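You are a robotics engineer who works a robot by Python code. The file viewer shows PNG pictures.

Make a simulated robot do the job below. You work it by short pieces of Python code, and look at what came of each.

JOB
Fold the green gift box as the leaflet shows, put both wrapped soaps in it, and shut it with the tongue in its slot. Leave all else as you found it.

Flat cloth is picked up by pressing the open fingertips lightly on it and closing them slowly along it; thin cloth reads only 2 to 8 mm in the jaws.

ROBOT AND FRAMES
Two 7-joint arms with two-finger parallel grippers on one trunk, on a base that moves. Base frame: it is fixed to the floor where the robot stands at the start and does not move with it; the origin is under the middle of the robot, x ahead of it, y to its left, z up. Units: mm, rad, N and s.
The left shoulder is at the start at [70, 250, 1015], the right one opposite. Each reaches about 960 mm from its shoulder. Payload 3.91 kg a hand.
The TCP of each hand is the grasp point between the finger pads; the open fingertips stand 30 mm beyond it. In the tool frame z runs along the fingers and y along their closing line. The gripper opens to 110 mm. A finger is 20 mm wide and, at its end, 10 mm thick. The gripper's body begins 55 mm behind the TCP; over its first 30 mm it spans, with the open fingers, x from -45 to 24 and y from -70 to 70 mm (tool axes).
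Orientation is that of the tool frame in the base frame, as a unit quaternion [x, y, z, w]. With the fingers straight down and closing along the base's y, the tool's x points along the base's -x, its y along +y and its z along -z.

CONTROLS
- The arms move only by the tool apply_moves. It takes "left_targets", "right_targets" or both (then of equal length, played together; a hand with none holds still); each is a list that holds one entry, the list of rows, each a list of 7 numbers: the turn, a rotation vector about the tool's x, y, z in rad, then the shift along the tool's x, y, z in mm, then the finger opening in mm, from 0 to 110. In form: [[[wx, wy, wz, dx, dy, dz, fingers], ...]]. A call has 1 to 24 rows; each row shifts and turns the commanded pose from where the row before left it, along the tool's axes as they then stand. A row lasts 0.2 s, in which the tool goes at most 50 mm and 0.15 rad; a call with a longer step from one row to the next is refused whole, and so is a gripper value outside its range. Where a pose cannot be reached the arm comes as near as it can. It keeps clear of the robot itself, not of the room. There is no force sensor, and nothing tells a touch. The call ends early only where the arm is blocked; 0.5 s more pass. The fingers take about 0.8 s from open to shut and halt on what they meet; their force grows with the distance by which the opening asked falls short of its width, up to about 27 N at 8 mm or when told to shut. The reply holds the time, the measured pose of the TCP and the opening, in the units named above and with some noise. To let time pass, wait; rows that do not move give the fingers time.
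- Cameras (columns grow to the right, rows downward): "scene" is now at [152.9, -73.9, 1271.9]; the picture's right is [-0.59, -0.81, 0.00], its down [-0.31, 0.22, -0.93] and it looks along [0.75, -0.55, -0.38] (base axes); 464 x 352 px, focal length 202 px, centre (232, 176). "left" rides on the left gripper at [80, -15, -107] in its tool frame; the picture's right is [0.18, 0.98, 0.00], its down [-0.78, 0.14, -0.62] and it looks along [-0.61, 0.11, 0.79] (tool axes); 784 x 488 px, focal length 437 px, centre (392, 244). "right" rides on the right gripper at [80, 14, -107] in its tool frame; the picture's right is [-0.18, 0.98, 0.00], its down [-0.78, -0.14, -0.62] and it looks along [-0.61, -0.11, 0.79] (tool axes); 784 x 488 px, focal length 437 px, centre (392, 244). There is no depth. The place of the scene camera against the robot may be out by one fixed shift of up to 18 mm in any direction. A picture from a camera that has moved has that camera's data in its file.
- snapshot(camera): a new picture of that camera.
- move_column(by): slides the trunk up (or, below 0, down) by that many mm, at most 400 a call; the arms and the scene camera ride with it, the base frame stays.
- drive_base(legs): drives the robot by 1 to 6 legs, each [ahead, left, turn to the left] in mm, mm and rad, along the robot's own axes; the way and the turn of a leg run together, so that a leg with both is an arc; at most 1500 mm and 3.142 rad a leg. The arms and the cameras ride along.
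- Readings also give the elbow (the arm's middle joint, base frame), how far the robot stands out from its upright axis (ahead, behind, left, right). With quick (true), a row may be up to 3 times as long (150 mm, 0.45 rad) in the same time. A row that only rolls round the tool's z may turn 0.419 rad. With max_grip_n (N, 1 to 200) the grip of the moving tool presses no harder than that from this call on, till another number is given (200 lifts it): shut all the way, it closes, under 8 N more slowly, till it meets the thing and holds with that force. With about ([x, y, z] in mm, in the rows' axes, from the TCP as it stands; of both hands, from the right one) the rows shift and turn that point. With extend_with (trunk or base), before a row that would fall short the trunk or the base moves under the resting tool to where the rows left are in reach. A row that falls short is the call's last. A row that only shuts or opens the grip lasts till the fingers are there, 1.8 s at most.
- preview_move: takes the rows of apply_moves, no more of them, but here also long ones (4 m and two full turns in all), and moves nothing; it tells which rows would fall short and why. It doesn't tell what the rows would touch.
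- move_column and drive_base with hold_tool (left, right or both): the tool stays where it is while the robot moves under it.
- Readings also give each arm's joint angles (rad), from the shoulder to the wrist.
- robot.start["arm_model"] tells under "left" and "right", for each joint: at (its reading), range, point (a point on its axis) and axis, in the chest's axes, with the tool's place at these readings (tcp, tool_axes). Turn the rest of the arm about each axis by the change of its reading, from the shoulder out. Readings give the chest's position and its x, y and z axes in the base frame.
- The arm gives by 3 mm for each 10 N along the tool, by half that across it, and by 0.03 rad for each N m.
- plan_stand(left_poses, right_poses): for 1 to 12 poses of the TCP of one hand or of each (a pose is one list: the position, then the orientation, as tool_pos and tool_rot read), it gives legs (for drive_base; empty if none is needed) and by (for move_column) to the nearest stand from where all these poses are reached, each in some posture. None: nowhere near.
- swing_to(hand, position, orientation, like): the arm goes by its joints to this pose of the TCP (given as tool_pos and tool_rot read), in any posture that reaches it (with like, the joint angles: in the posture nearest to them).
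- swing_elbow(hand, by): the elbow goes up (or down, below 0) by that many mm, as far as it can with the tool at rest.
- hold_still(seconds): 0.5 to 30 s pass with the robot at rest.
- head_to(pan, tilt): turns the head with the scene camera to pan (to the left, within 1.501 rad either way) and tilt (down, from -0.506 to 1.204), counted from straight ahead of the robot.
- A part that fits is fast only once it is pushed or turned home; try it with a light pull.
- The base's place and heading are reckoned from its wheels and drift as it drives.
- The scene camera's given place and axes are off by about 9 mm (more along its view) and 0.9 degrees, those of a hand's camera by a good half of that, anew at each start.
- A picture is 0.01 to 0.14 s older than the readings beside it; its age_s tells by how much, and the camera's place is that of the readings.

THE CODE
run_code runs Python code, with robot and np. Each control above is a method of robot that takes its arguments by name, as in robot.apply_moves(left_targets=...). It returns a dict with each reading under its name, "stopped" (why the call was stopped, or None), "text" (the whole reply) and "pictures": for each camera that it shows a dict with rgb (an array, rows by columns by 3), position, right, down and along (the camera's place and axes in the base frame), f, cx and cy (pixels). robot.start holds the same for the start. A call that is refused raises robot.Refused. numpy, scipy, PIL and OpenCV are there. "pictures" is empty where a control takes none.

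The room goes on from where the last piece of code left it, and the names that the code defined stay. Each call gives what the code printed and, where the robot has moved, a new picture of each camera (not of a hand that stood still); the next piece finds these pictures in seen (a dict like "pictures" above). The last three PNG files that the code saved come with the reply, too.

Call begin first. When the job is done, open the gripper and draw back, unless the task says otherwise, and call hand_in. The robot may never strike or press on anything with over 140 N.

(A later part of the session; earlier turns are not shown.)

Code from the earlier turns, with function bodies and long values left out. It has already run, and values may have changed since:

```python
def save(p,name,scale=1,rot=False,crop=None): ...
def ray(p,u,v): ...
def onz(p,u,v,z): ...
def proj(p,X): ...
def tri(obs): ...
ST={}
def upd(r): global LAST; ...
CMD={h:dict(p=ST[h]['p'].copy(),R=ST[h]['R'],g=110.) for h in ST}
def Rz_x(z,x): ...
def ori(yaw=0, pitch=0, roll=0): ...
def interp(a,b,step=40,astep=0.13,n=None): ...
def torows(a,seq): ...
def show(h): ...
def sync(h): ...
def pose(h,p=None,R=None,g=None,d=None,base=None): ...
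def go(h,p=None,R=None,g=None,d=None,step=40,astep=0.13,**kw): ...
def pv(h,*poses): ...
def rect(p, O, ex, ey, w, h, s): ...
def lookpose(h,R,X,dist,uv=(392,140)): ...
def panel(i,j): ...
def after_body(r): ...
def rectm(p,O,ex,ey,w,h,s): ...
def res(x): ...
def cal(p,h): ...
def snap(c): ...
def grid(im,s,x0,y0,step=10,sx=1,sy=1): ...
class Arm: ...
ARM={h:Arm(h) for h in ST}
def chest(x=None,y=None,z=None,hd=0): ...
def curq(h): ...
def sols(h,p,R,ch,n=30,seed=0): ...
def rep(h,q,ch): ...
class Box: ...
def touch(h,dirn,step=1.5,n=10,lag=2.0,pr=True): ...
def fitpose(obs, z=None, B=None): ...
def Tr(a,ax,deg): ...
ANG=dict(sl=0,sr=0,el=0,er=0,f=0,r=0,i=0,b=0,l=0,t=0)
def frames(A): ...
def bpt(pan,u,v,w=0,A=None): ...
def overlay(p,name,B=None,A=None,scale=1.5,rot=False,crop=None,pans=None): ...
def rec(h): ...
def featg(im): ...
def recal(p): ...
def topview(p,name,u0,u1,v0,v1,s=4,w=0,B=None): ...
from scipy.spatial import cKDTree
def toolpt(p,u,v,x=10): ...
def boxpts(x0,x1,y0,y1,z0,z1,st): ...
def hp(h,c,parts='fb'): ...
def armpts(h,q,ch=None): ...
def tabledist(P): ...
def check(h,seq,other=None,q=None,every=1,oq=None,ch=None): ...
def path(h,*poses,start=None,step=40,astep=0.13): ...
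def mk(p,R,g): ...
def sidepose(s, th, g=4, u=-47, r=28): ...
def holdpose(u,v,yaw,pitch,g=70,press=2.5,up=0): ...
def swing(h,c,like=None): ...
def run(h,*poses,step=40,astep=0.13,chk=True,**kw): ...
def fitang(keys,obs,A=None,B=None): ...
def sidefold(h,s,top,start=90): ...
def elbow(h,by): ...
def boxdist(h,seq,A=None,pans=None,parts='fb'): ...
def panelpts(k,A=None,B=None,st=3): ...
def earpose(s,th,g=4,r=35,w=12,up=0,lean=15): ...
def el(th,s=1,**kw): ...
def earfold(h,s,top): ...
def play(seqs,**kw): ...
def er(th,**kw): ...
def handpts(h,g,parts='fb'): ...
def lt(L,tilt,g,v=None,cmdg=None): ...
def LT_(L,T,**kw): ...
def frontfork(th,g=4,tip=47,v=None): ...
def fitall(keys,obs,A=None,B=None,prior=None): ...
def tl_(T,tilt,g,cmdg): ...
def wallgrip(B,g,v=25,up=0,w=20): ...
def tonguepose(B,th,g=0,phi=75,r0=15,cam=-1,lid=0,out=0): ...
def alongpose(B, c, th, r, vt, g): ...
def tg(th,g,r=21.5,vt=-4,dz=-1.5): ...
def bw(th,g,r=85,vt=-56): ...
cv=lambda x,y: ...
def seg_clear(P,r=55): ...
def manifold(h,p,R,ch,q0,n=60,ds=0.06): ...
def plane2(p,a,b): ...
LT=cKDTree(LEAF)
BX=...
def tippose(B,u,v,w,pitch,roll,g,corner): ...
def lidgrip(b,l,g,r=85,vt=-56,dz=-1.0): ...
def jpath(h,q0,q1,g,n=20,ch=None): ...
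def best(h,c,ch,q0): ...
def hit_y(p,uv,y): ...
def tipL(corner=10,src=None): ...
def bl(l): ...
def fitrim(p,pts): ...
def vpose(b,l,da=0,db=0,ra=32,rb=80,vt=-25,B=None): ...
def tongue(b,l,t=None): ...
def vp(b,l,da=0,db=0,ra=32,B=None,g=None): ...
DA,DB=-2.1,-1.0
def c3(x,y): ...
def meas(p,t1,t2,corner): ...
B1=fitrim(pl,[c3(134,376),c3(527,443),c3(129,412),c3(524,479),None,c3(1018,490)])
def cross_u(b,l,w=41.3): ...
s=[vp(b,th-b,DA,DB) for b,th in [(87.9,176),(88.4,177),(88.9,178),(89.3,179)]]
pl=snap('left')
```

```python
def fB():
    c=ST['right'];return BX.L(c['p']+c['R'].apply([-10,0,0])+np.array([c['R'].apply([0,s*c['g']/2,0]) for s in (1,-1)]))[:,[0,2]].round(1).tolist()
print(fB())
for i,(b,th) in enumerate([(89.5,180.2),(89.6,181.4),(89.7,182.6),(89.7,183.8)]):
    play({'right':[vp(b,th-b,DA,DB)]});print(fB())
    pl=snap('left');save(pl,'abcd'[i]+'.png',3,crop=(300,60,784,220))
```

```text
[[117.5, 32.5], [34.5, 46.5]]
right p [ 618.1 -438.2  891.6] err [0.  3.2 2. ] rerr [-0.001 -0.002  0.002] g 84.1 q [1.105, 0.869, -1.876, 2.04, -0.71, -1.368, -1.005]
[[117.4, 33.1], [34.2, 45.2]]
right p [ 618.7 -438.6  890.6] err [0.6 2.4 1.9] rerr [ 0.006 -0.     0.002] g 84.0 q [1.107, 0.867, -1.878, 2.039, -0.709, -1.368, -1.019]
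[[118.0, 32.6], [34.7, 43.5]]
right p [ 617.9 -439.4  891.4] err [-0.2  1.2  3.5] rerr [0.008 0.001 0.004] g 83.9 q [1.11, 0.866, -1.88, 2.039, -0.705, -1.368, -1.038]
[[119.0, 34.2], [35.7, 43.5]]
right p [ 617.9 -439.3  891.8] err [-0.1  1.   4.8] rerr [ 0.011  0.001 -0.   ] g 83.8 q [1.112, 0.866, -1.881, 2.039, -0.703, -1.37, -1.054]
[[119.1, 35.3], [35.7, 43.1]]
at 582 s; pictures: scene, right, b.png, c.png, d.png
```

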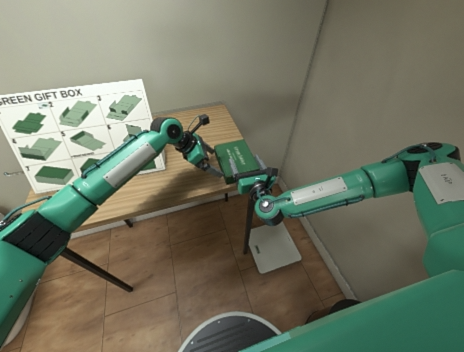

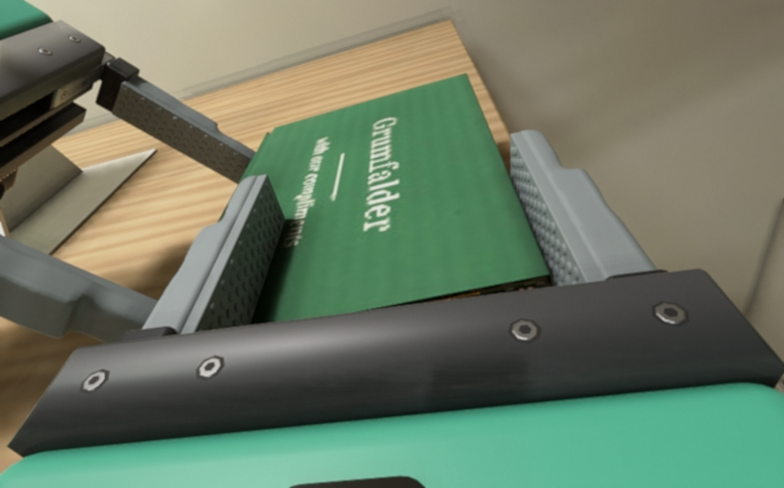

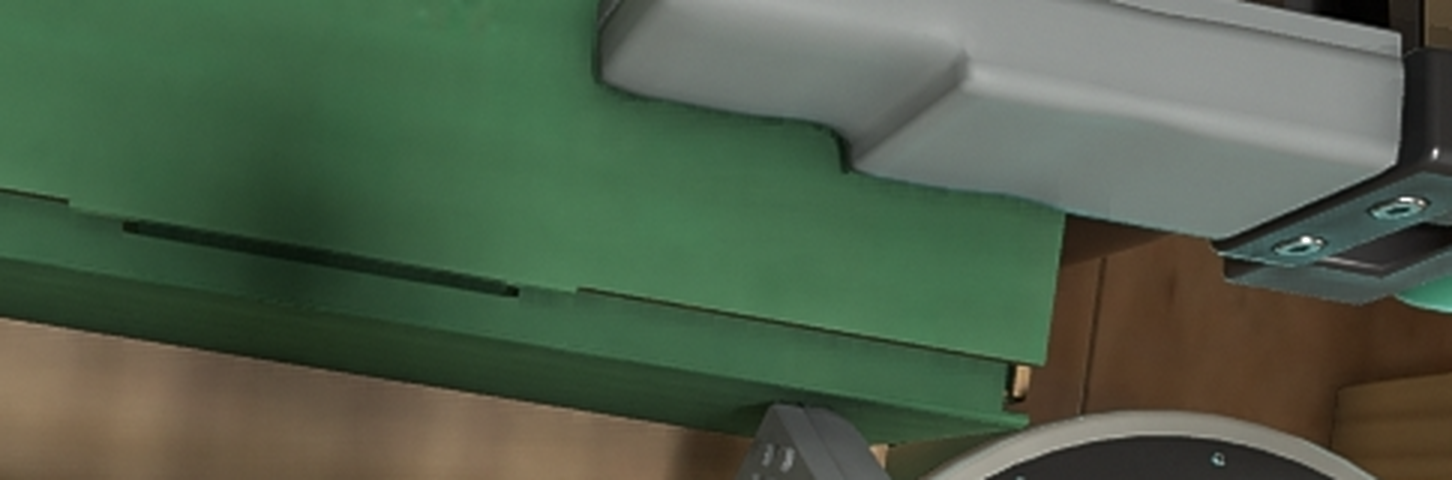

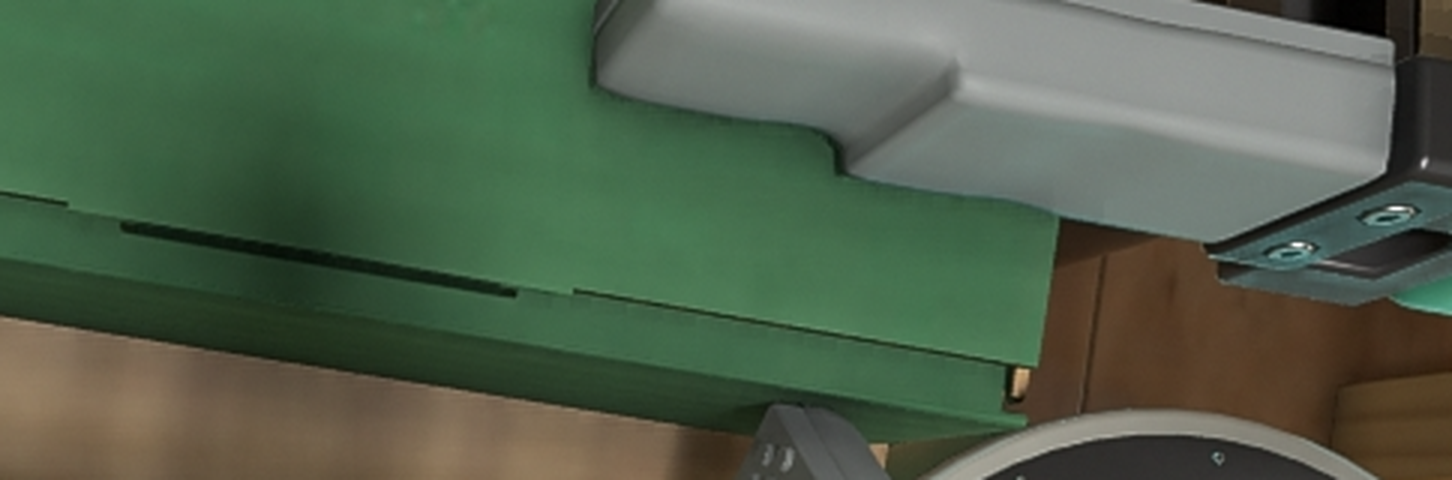

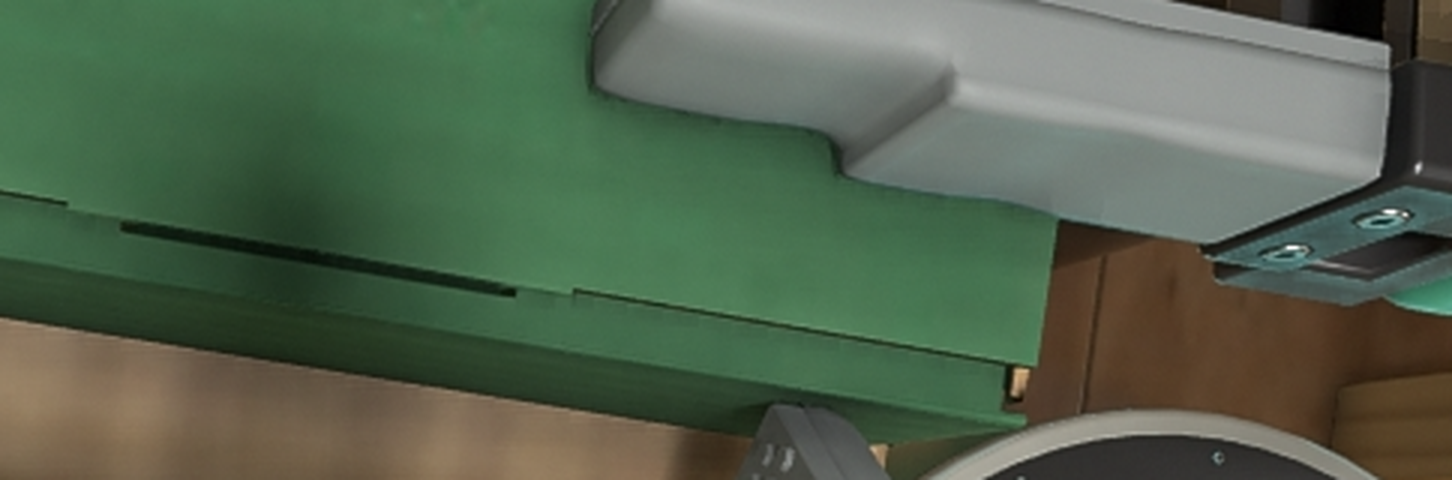

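```python
c=CMD['right'];e=c['R'].apply([0,1,0]);e=e if e@BX.D(1,0,0)>0 else -e
play({'right':[mk(c['p']+e*1.3*i,c['R'],84+2.6*i) for i in (1,2,3,4)]+[mk(c['p']+e*5.2,c['R'],94.4)]})
print(fB());pl=snap('left');save(pl,'a.png',3,crop=(300,60,784,220))
go('right',d=[0,0,6],step=1.0)
print(fB());pl=snap('left');save(pl,'b.png',3,crop=(300,60,784,220))
go('right',d=[0,0,12],step=3)
upd(robot.hold_still(seconds=2))
print(fB());pl=snap('left');save(pl,'c.png',3,crop=(300,60,784,220))
```

```text
right p [ 619.1 -440.1  891.4] err [0.9 5.4 4.8] rerr [0.013 0.    0.001] g 95.0 q [1.11, 0.873, -1.881, 2.039, -0.709, -1.363, -1.049]
[[125.5, 34.4], [31.0, 43.3]]
right p [ 619.1 -442.3  895.4] err [0.9 3.2 2.8] rerr [0.001 0.003 0.004] g 94.6 q [1.117, 0.878, -1.881, 2.047, -0.702, -1.363, -1.065]
[[127.7, 38.9], [33.4, 46.8]]
right p [ 618.3 -443.7  906.9] err [0.1 1.8 2.3] rerr [-0.     0.     0.002] g 94.6 q [1.141, 0.888, -1.887, 2.07, -0.682, -1.367, -1.077]
[[129.1, 50.0], [34.8, 57.7]]
at 588 s; pictures: scene, right, a.png, b.png, c.png
```

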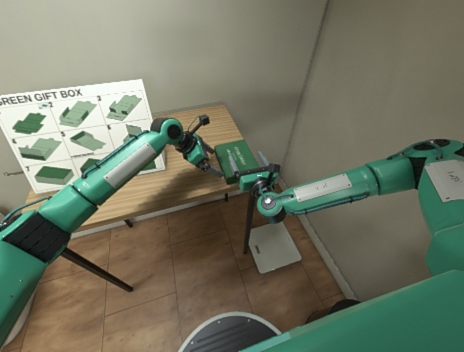

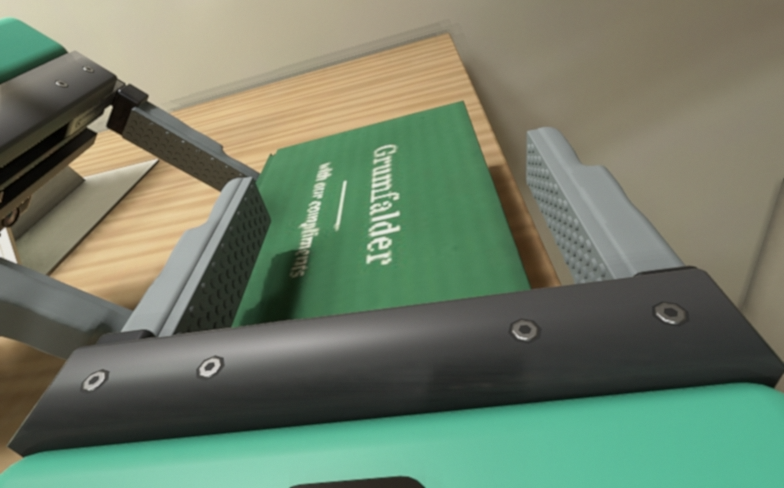

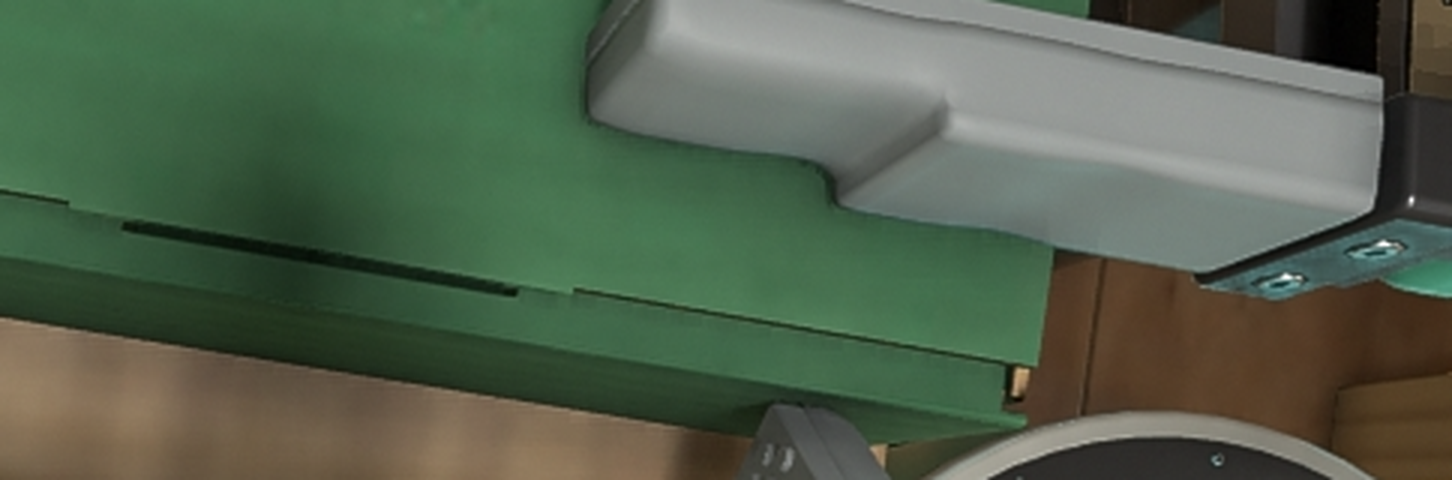

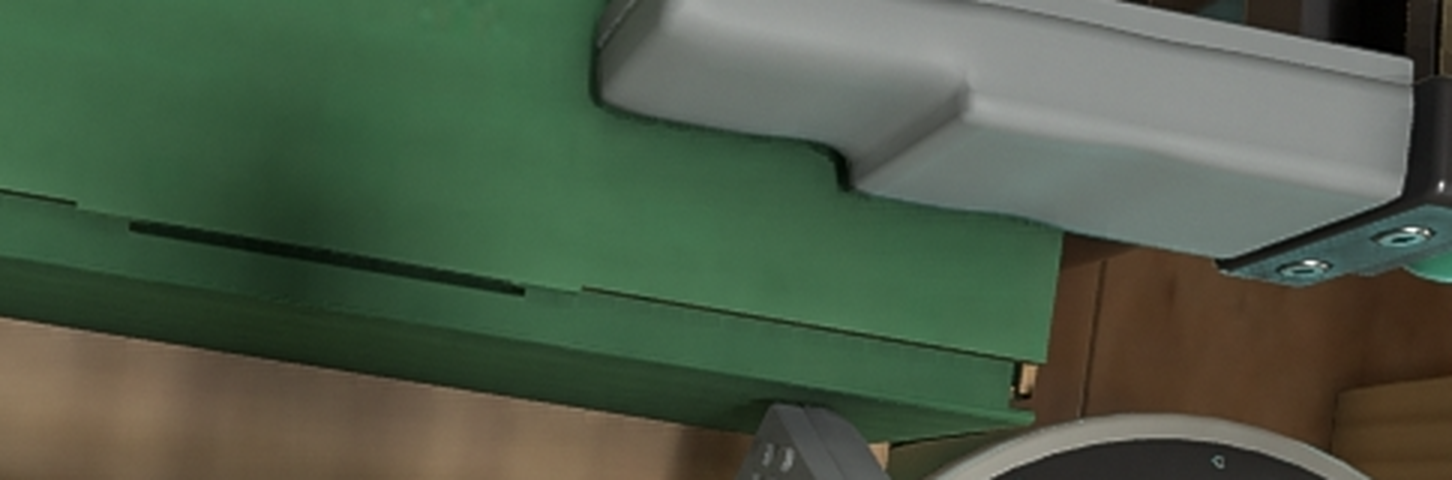

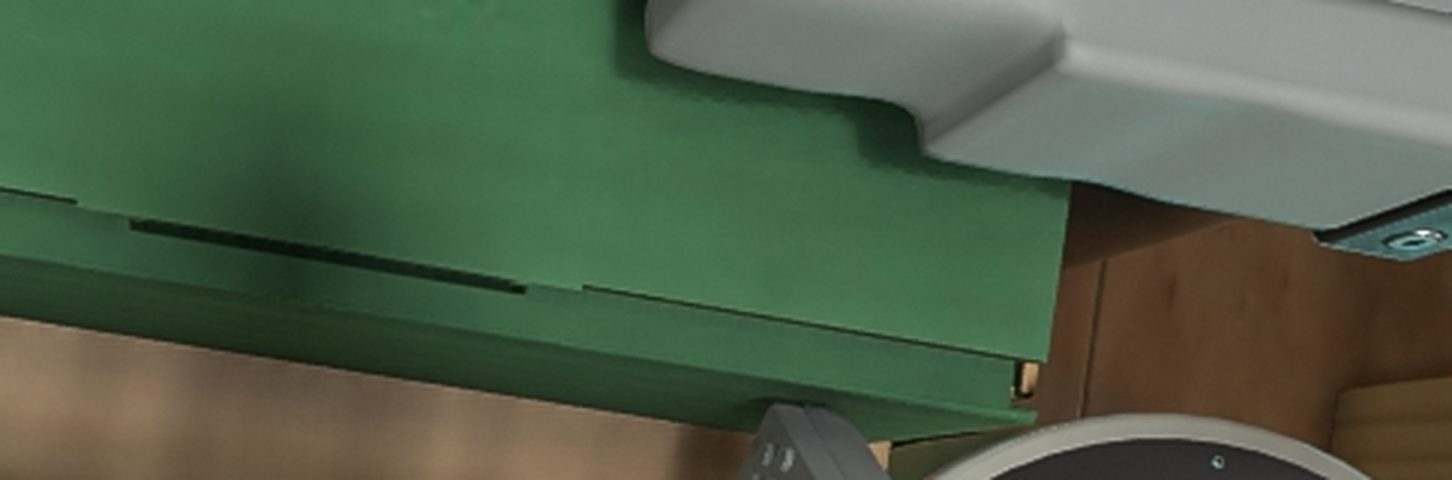

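```python
go('left',d=BX.D(-15,0,3),step=6)
go('right',d=BX.D(0,0,12),step=10)
run('right',pose('right',d=BX.D(0,-95,0)),step=30)
go('left',d=BX.D(0,0,70))
R_=ori(BX.yaw,20,180);c=mk(lookpose('left',R_,BX.P(55,0,44),260,uv=(392,140)),R_,110)
print(BX.L(c['p']))
run('left',c)
pl=snap('left');ANG.update(b=89,l=92);overlay(pl,'a.png',B=B1,pans=['l','r','f']);pr=snap('right');save(pr,'b.png',1.5)
```

```text
left p [ 670.1 -316.1  897. ] err [-1.8 -0.6  1.1] rerr [-0.001  0.001 -0.001] g 109.6 q [1.084, 0.204, -1.148, 1.323, 1.407, -1.18, 2.496]
right p [ 618.3 -442.1  919.3] err [0.1 3.4 2.7] rerr [0.001 0.003 0.004] g 94.6 q [1.157, 0.901, -1.874, 2.094, -0.661, -1.361, -1.098]
right: ikerr 0.0 margin 0.22 other 52 leaflet 243 table 50 rwall 116 bwall 481 end q=[ 1.06  0.97 -1.95  2.29 -0.81 -1.53 -1.14] m=0.22 elbow=[ 313. -795. 1057.] wrist=[ 333. -453.  917.]
right p [ 522.3 -446.2  918.3] err [-0.9  1.8  1.7] rerr [-0.     0.003  0.003] g 94.6 q [1.054, 0.969, -1.937, 2.304, -0.803, -1.531, -1.155]
left p [ 670.5 -317.5  966.4] err [-1.4 -2.   0.5] rerr [0.005 0.002 0.001] g 109.6 q [1.164, 0.201, -1.101, 1.368, 1.435, -1.269, 2.569]
[ 36.141   4.429 179.812]
left: ikerr 0.0 margin 0.31 other 69 leaflet 120 table 112 rwall 499 bwall 353 end q=[ 1.4  -0.09 -1.21  1.05  1.4  -1.49  2.65] m=0.31 elbow=[ 478.  -27. 1122.] wrist=[ 677. -331. 1201.]
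left p [ 676.9 -396.5 1022. ] err [-1.5 -1.  -0.4] rerr [ 0.005  0.004 -0.002] g 109.6 q [1.41, -0.084, -1.213, 1.068, 1.403, -1.503, 2.667]
at 592 s; pictures: scene, right, left, a.png, b.png
```

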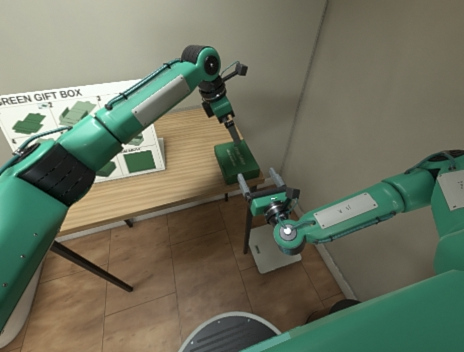

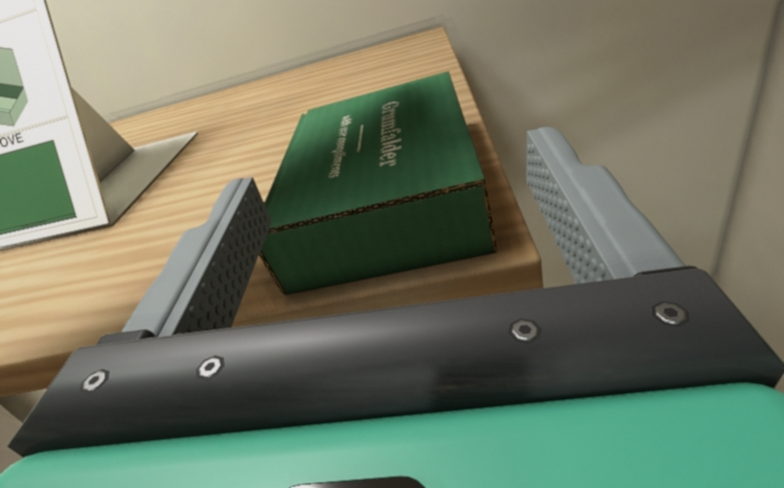

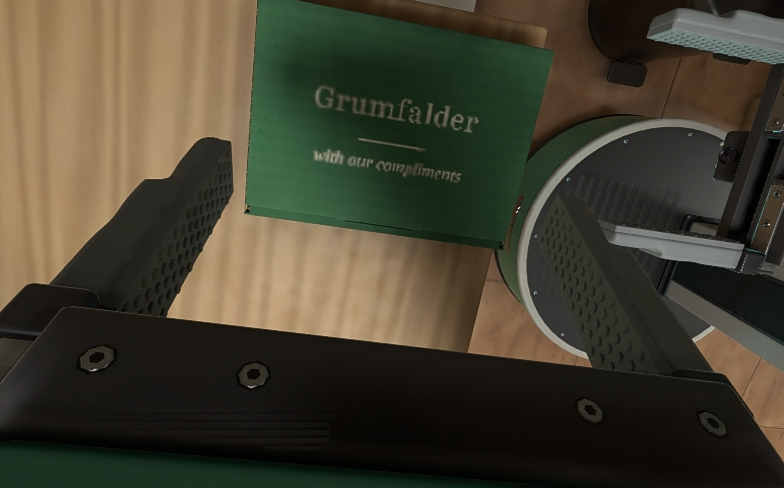

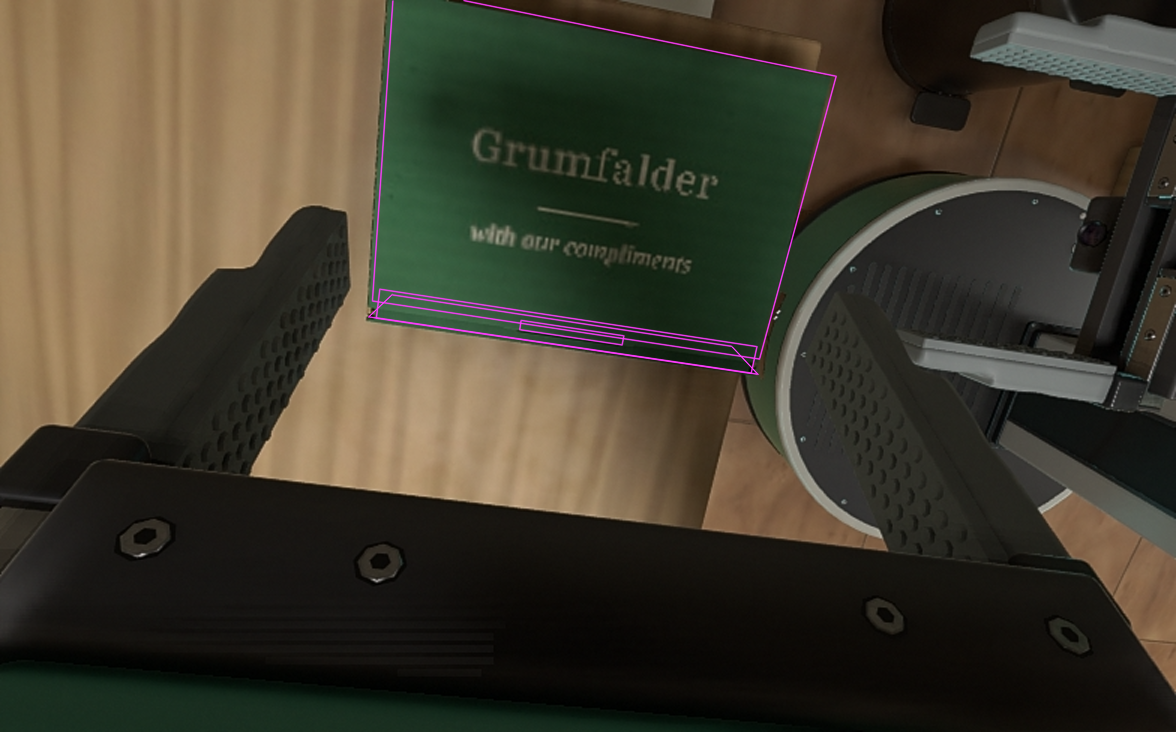

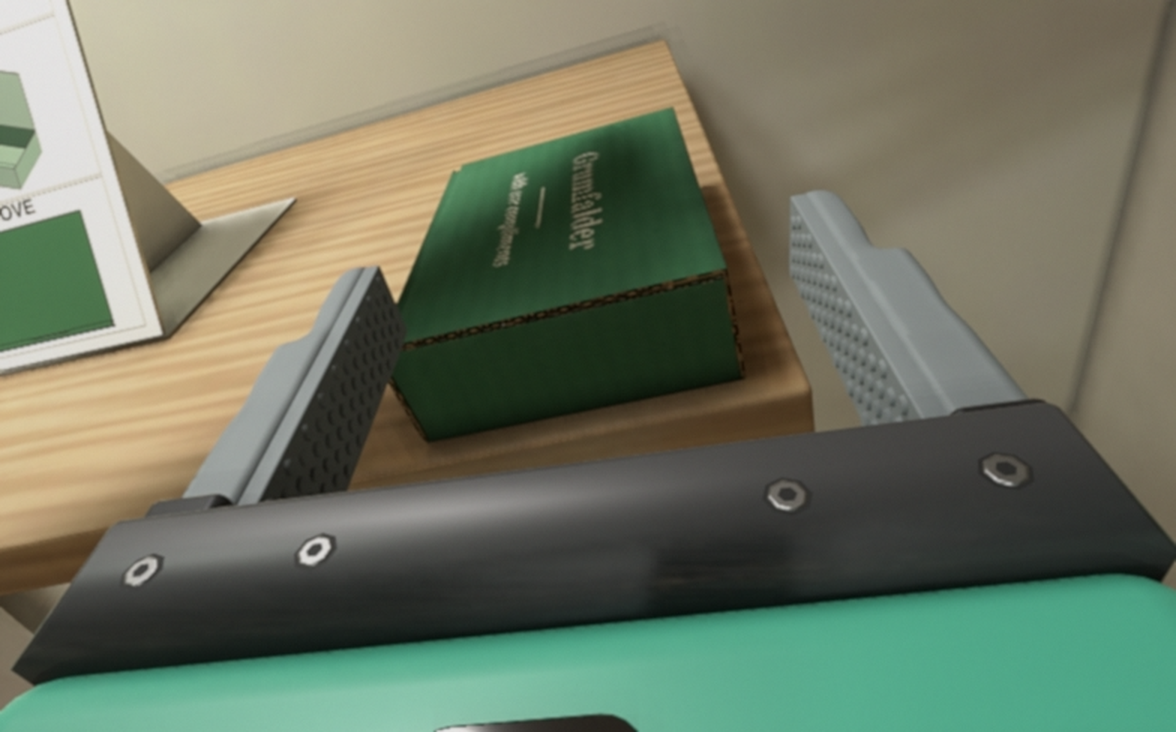

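```python
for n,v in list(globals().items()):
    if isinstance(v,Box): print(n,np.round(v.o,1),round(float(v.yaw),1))
p0=robot.start['pictures']['scene'];save(p0,'a.png',2.5)
save(pr,'b.png',4,crop=(240,150,520,310))
```

```text
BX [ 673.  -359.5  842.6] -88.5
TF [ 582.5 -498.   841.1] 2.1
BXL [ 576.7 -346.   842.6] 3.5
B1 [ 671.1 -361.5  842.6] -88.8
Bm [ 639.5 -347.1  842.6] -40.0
at 592 s; pictures: a.png, b.png
```

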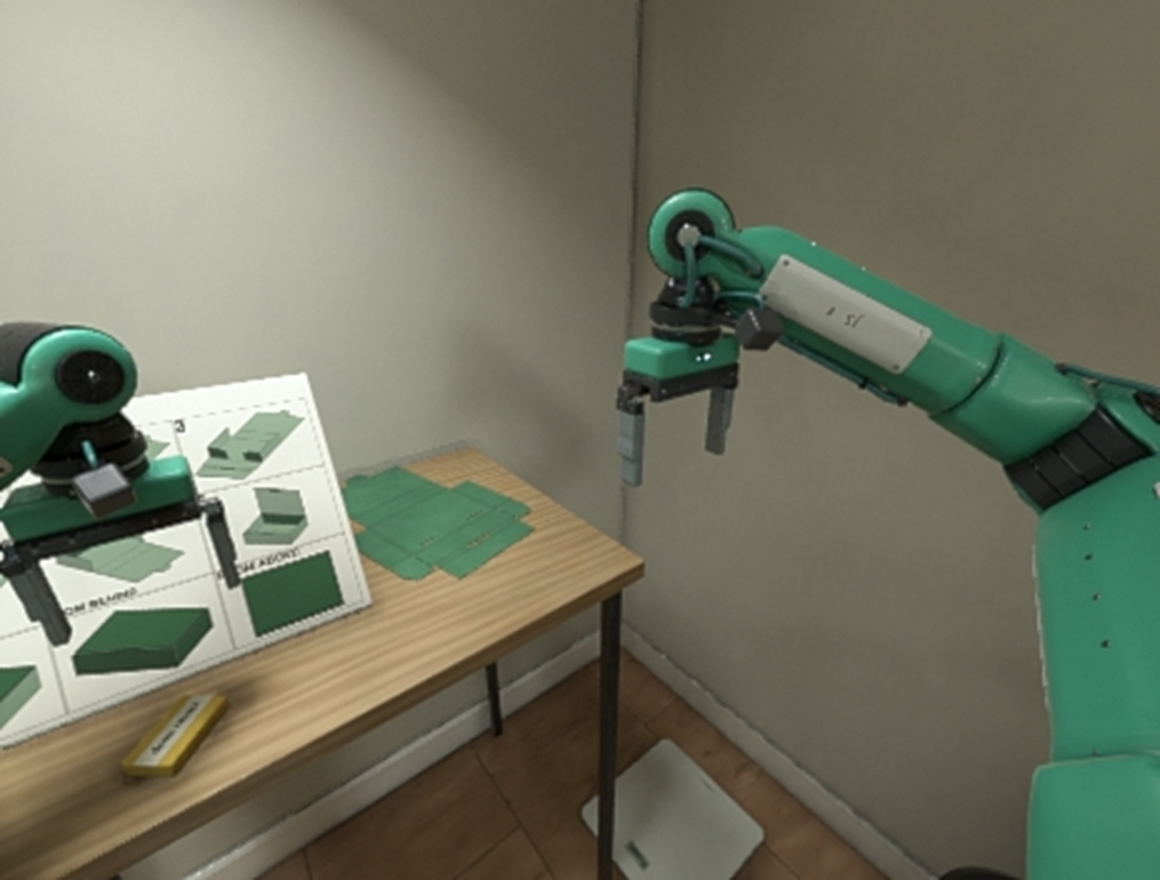

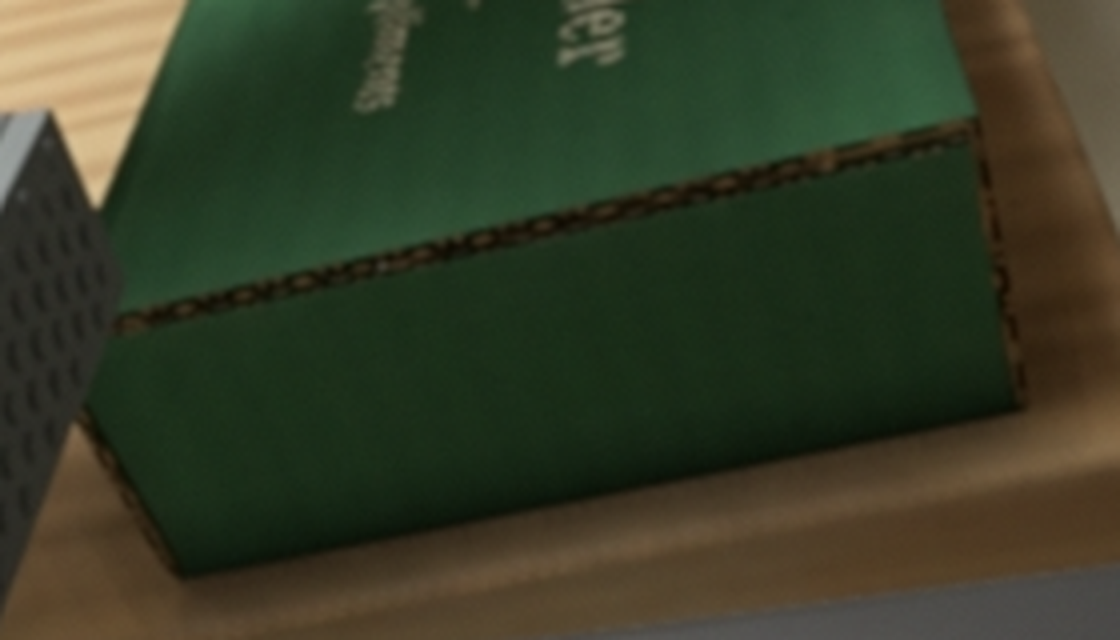

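```python
def pushpose(u,vt,w=16,g=70): return mk(B1.P(u,vt-31,w),B1.R*Rz_x([0,1,0],[0,0,1]),g)
Q0=pushpose(62,-120);Q1=pushpose(62,-88);Q2=pushpose(42,-30)
s=path('right',Q0,Q1,step=20);s2=path('right',Q2,start=Q1,step=5)
q=check('right',s);check('right',s2,q=q)
pv('right',Q0,Q1,Q2)
```

```text
right: ikerr 0.0 margin 0.25 other 97 leaflet 245 table 8 rwall 122 bwall 521 end q=[ 1.01  0.83 -1.95  2.09 -0.81 -1.53 -1.15] m=0.42 elbow=[ 340. -761. 1023.] wrist=[ 363. -430.  859.]
right: ikerr 0.0 margin 0.43 other 99 leaflet 201 table 6 rwall 151 bwall 462 end q=[ 1.05  0.75 -1.9   1.96 -0.72 -1.45 -1.14] m=0.55 elbow=[ 367. -736. 1023.] wrist=[ 421. -409.  859.]
every row is in reach
at 592 s; pictures: scene
```

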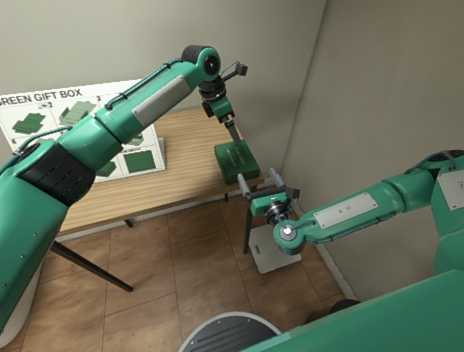

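```python
play({'right':s})
pr=snap('right');save(pr,'a.png',1.5)
print(B1.L(ST['right']['p']))
```

```text
right p [ 554.  -422.6  859.4] err [0.6 3.3 0.8] rerr [-0.001 -0.006  0.   ] g 69.7 q [1.014, 0.826, -1.957, 2.094, -0.817, -1.538, -1.15]
[  58.667 -118.334   16.8  ]
at 594 s; pictures: scene, right, a.png
```

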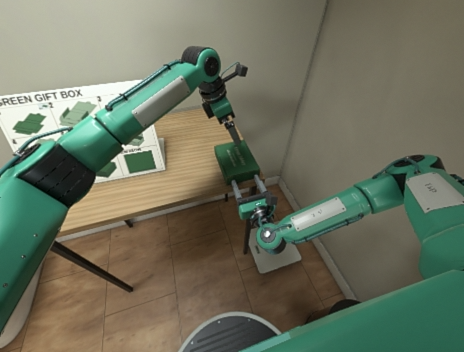

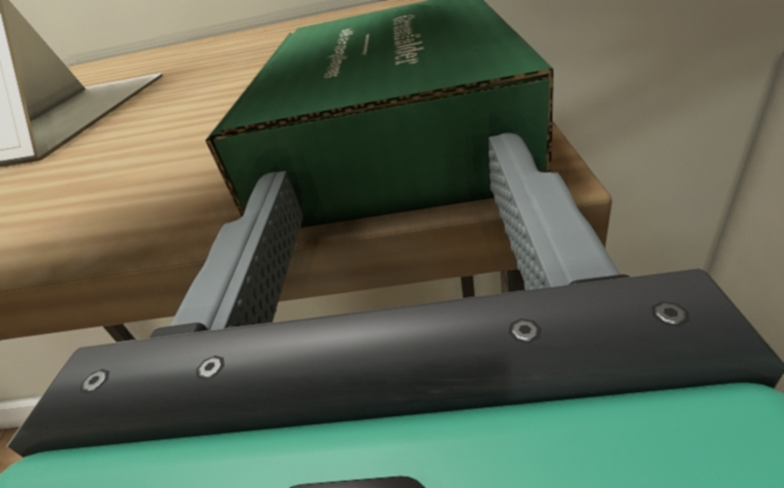

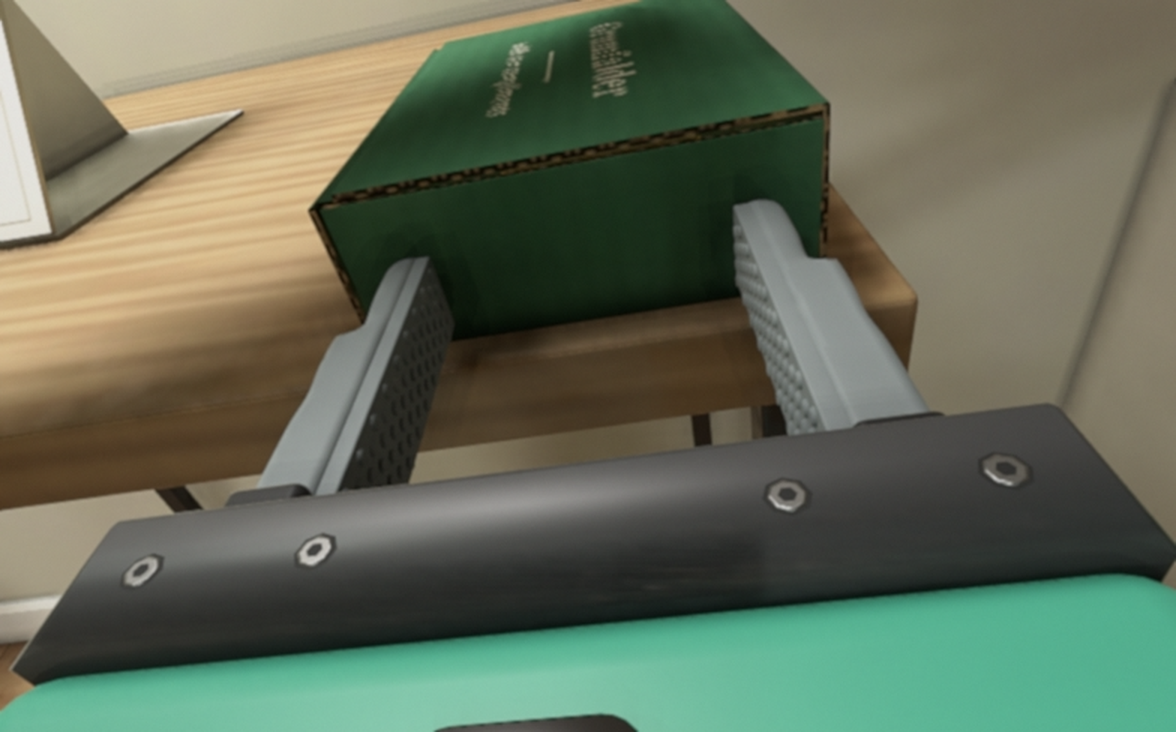

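```python
run('right',pushpose(62,-83),pushpose(56,-65),step=2.5,chk=False)
pr=snap('right');save(pr,'a.png',1.5)
```

```text
right p [ 576.5 -416.8  860.1] err [0.2 2.7 1.5] rerr [ 0.    -0.003  0.002] g 69.7 q [1.028, 0.801, -1.93, 2.051, -0.784, -1.503, -1.15]
at 596 s; pictures: scene, right, a.png
```

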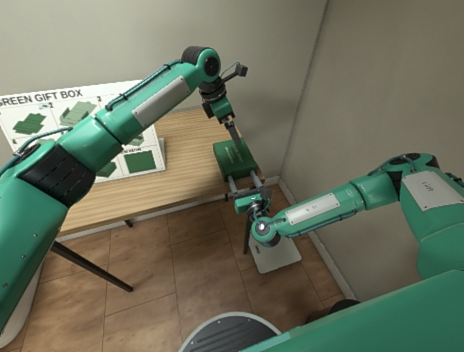

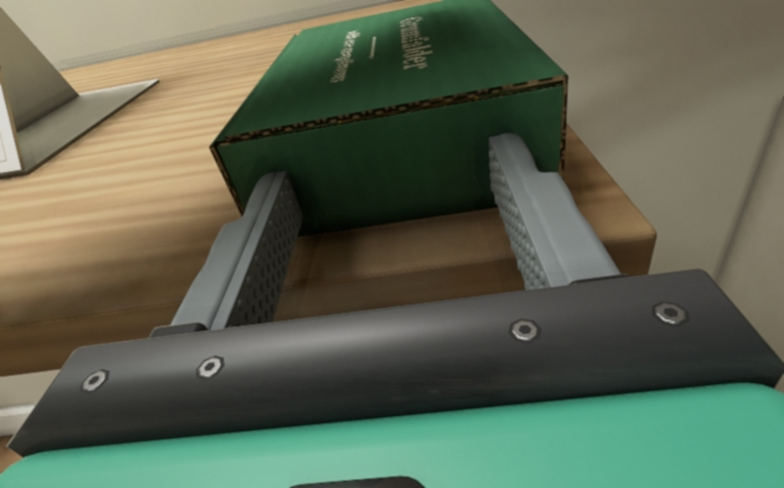

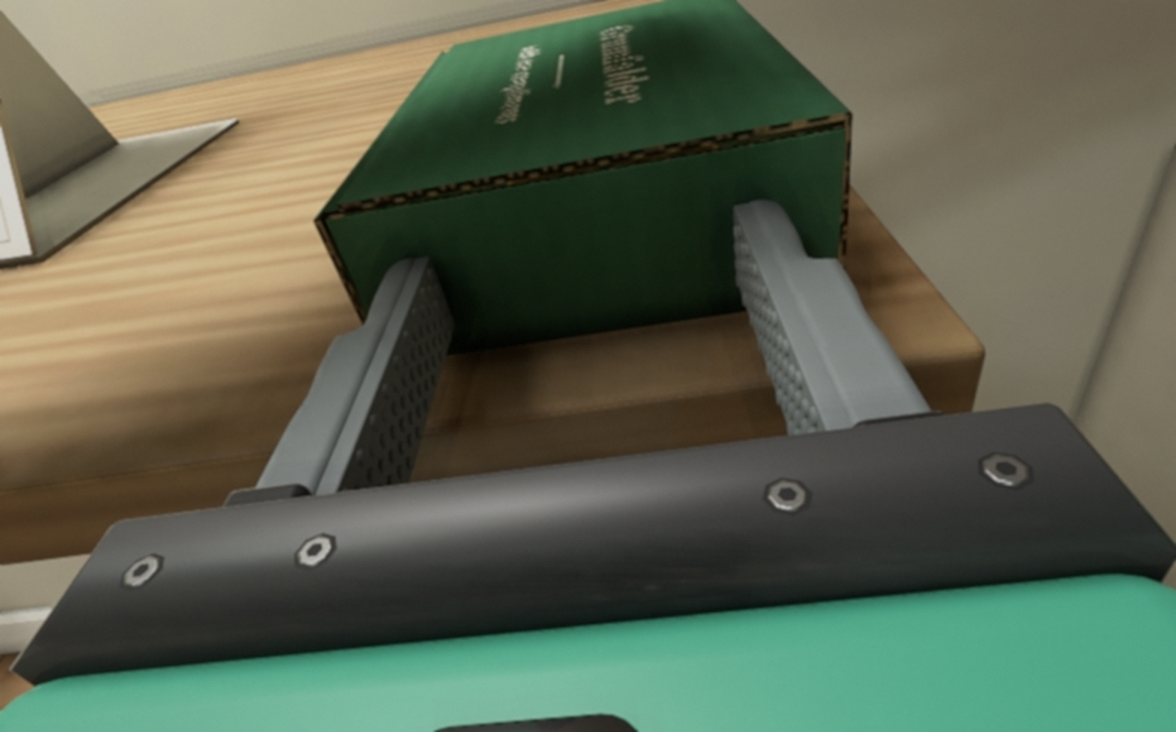

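```python
run('right',pushpose(45,-33),step=3,chk=False)
pr=snap('right');save(pr,'a.png',1.5)
run('right',pushpose(45,-50),step=6,chk=False)
run('right',pushpose(45,-125,w=25),pushpose(50,-135,w=110,g=110),step=25)
pr=snap('right');save(pr,'b.png',1.5)
```

```text
right p [ 608.2 -405.1  859.1] err [0.2 2.7 0.5] rerr [-0.003 -0.003 -0.001] g 69.7 q [1.063, 0.756, -1.915, 1.979, -0.731, -1.463, -1.14]
right p [ 591.6 -405.8  859.2] err [0.6 2.4 0.6] rerr [ 0.    -0.003  0.002] g 69.7 q [1.047, 0.766, -1.92, 2.016, -0.75, -1.491, -1.152]
right: ikerr 0.0 margin 0.13 other 91 leaflet 221 table 9 rwall 135 bwall 501 end q=[ 1.09  0.89 -1.92  2.39 -0.74 -1.65 -1.34] m=0.13 elbow=[ 337. -775. 1051.] wrist=[ 316. -419.  953.]
right p [ 505.7 -414.   953.3] err [-0.5  0.9  0.7] rerr [-0.     0.003  0.002] g 109.8 q [1.096, 0.881, -1.927, 2.395, -0.737, -1.66, -1.347]
at 602 s; pictures: scene, right, a.png, b.png
```

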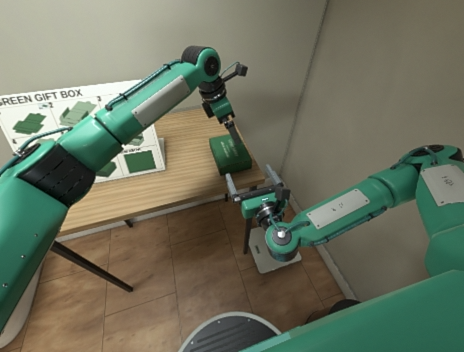

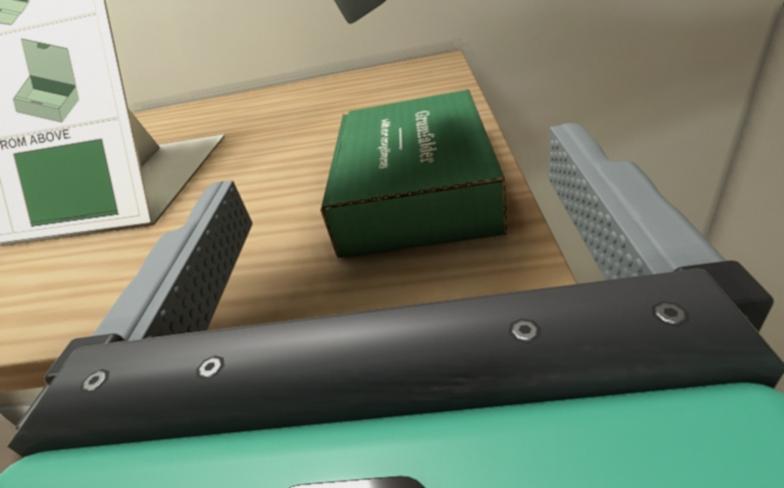

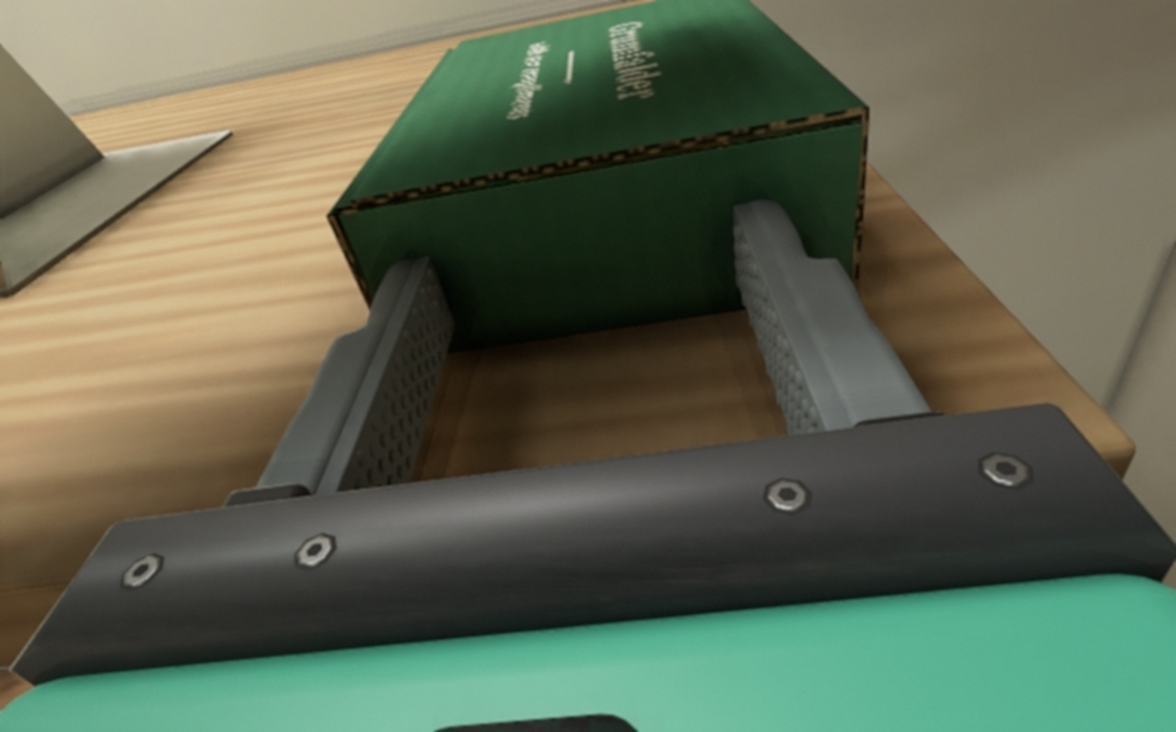

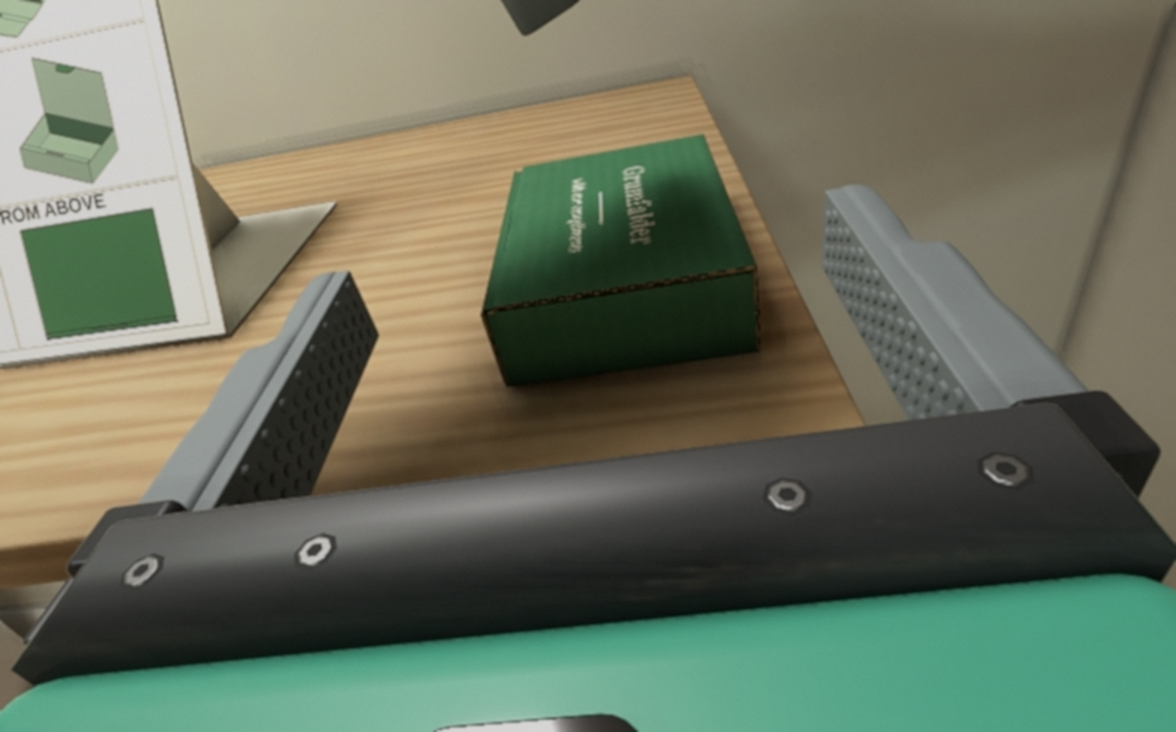

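```python
upd(robot.hold_still(seconds=15))
B2=Box(B1.P(-14,50,0),B1.yaw)
R_=ori(BX.yaw+10,55,180);c=mk(lookpose('left',R_,B2.P(10,0,40),240,uv=(392,120)),R_,110)
print(B2.L(c['p']))
s=path('left',c);check('left',s)
Bold=BX;BX=B2;boxdist('left',s,pans=['l','f'])
```

```text
[-80.553 -15.031 118.01 ]
left: ikerr 0.0 margin 0.33 other 87 leaflet 33 table 94 rwall 542 bwall 325 end q=[ 1.01  0.32 -0.97  1.41  1.49 -1.02  2.5 ] m=0.51 elbow=[413. 137. 986.] wrist=[ 673. -114. 1070.]
left {'l': 70, 'f': 66}
at 617 s; pictures: scene, right
```

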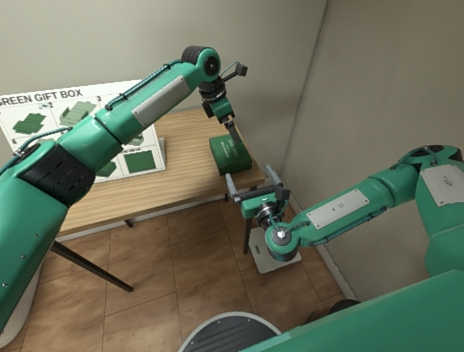

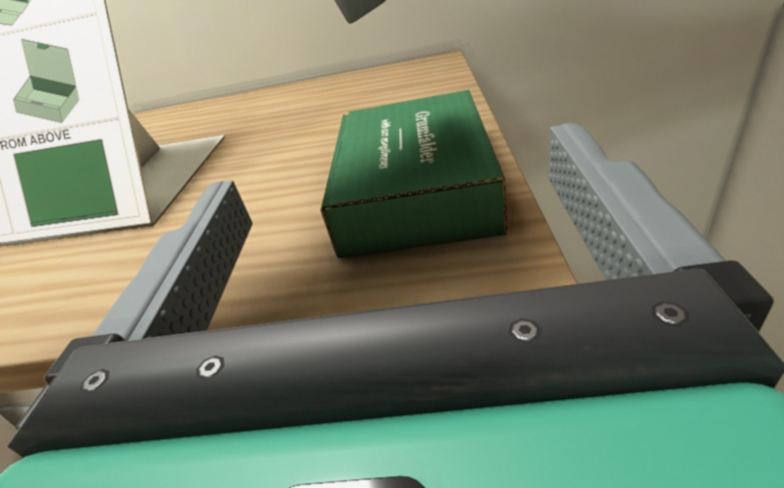

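```python
R_=ori(BX.yaw+15,48,180);c=mk(lookpose('left',R_,B2.P(10,0,40),240,uv=(340,120)),R_,110)
print(B2.L(c['p']))
s=path('left',c);check('left',s);boxdist('left',s,pans=['l','f'])
ch=chest();q=curq('left');dm=1e9;dr=1e9
RT=cKDTree(hp('right',CMD['right']))
for x in s:
    q,e=ARM['left'].ik(x['p'],x['R'],q,ch);PA=np.r_[hp('left',x),armpts('left',q,ch)];dm=min(dm,LT.query(PA)[0].min());dr=min(dr,RT.query(PA)[0].min())
if dm>55 and dr>35:
    play({'left':s})
    pl=snap('left');save(pl,'a.png',3,crop=(140,0,560,240))
```

```text
[-58.365 -44.808 130.694]
left: ikerr 0.0 margin 0.19 other 74 leaflet 78 table 104 rwall 535 bwall 354 end q=[ 1.07  0.32 -1.06  1.53  1.32 -1.05  2.81] m=0.19 elbow=[ 424.  136. 1006.] wrist=[ 635. -153. 1100.]
left {'l': 71, 'f': 68}
left p [ 672.5 -289.5  973.5] err [-2.3 -0.5  0.2] rerr [ 0.002 -0.003 -0.002] g 109.6 q [1.065, 0.326, -1.051, 1.555, 1.306, -1.058, 2.82]
at 618 s; pictures: scene, right, left, a.png
```

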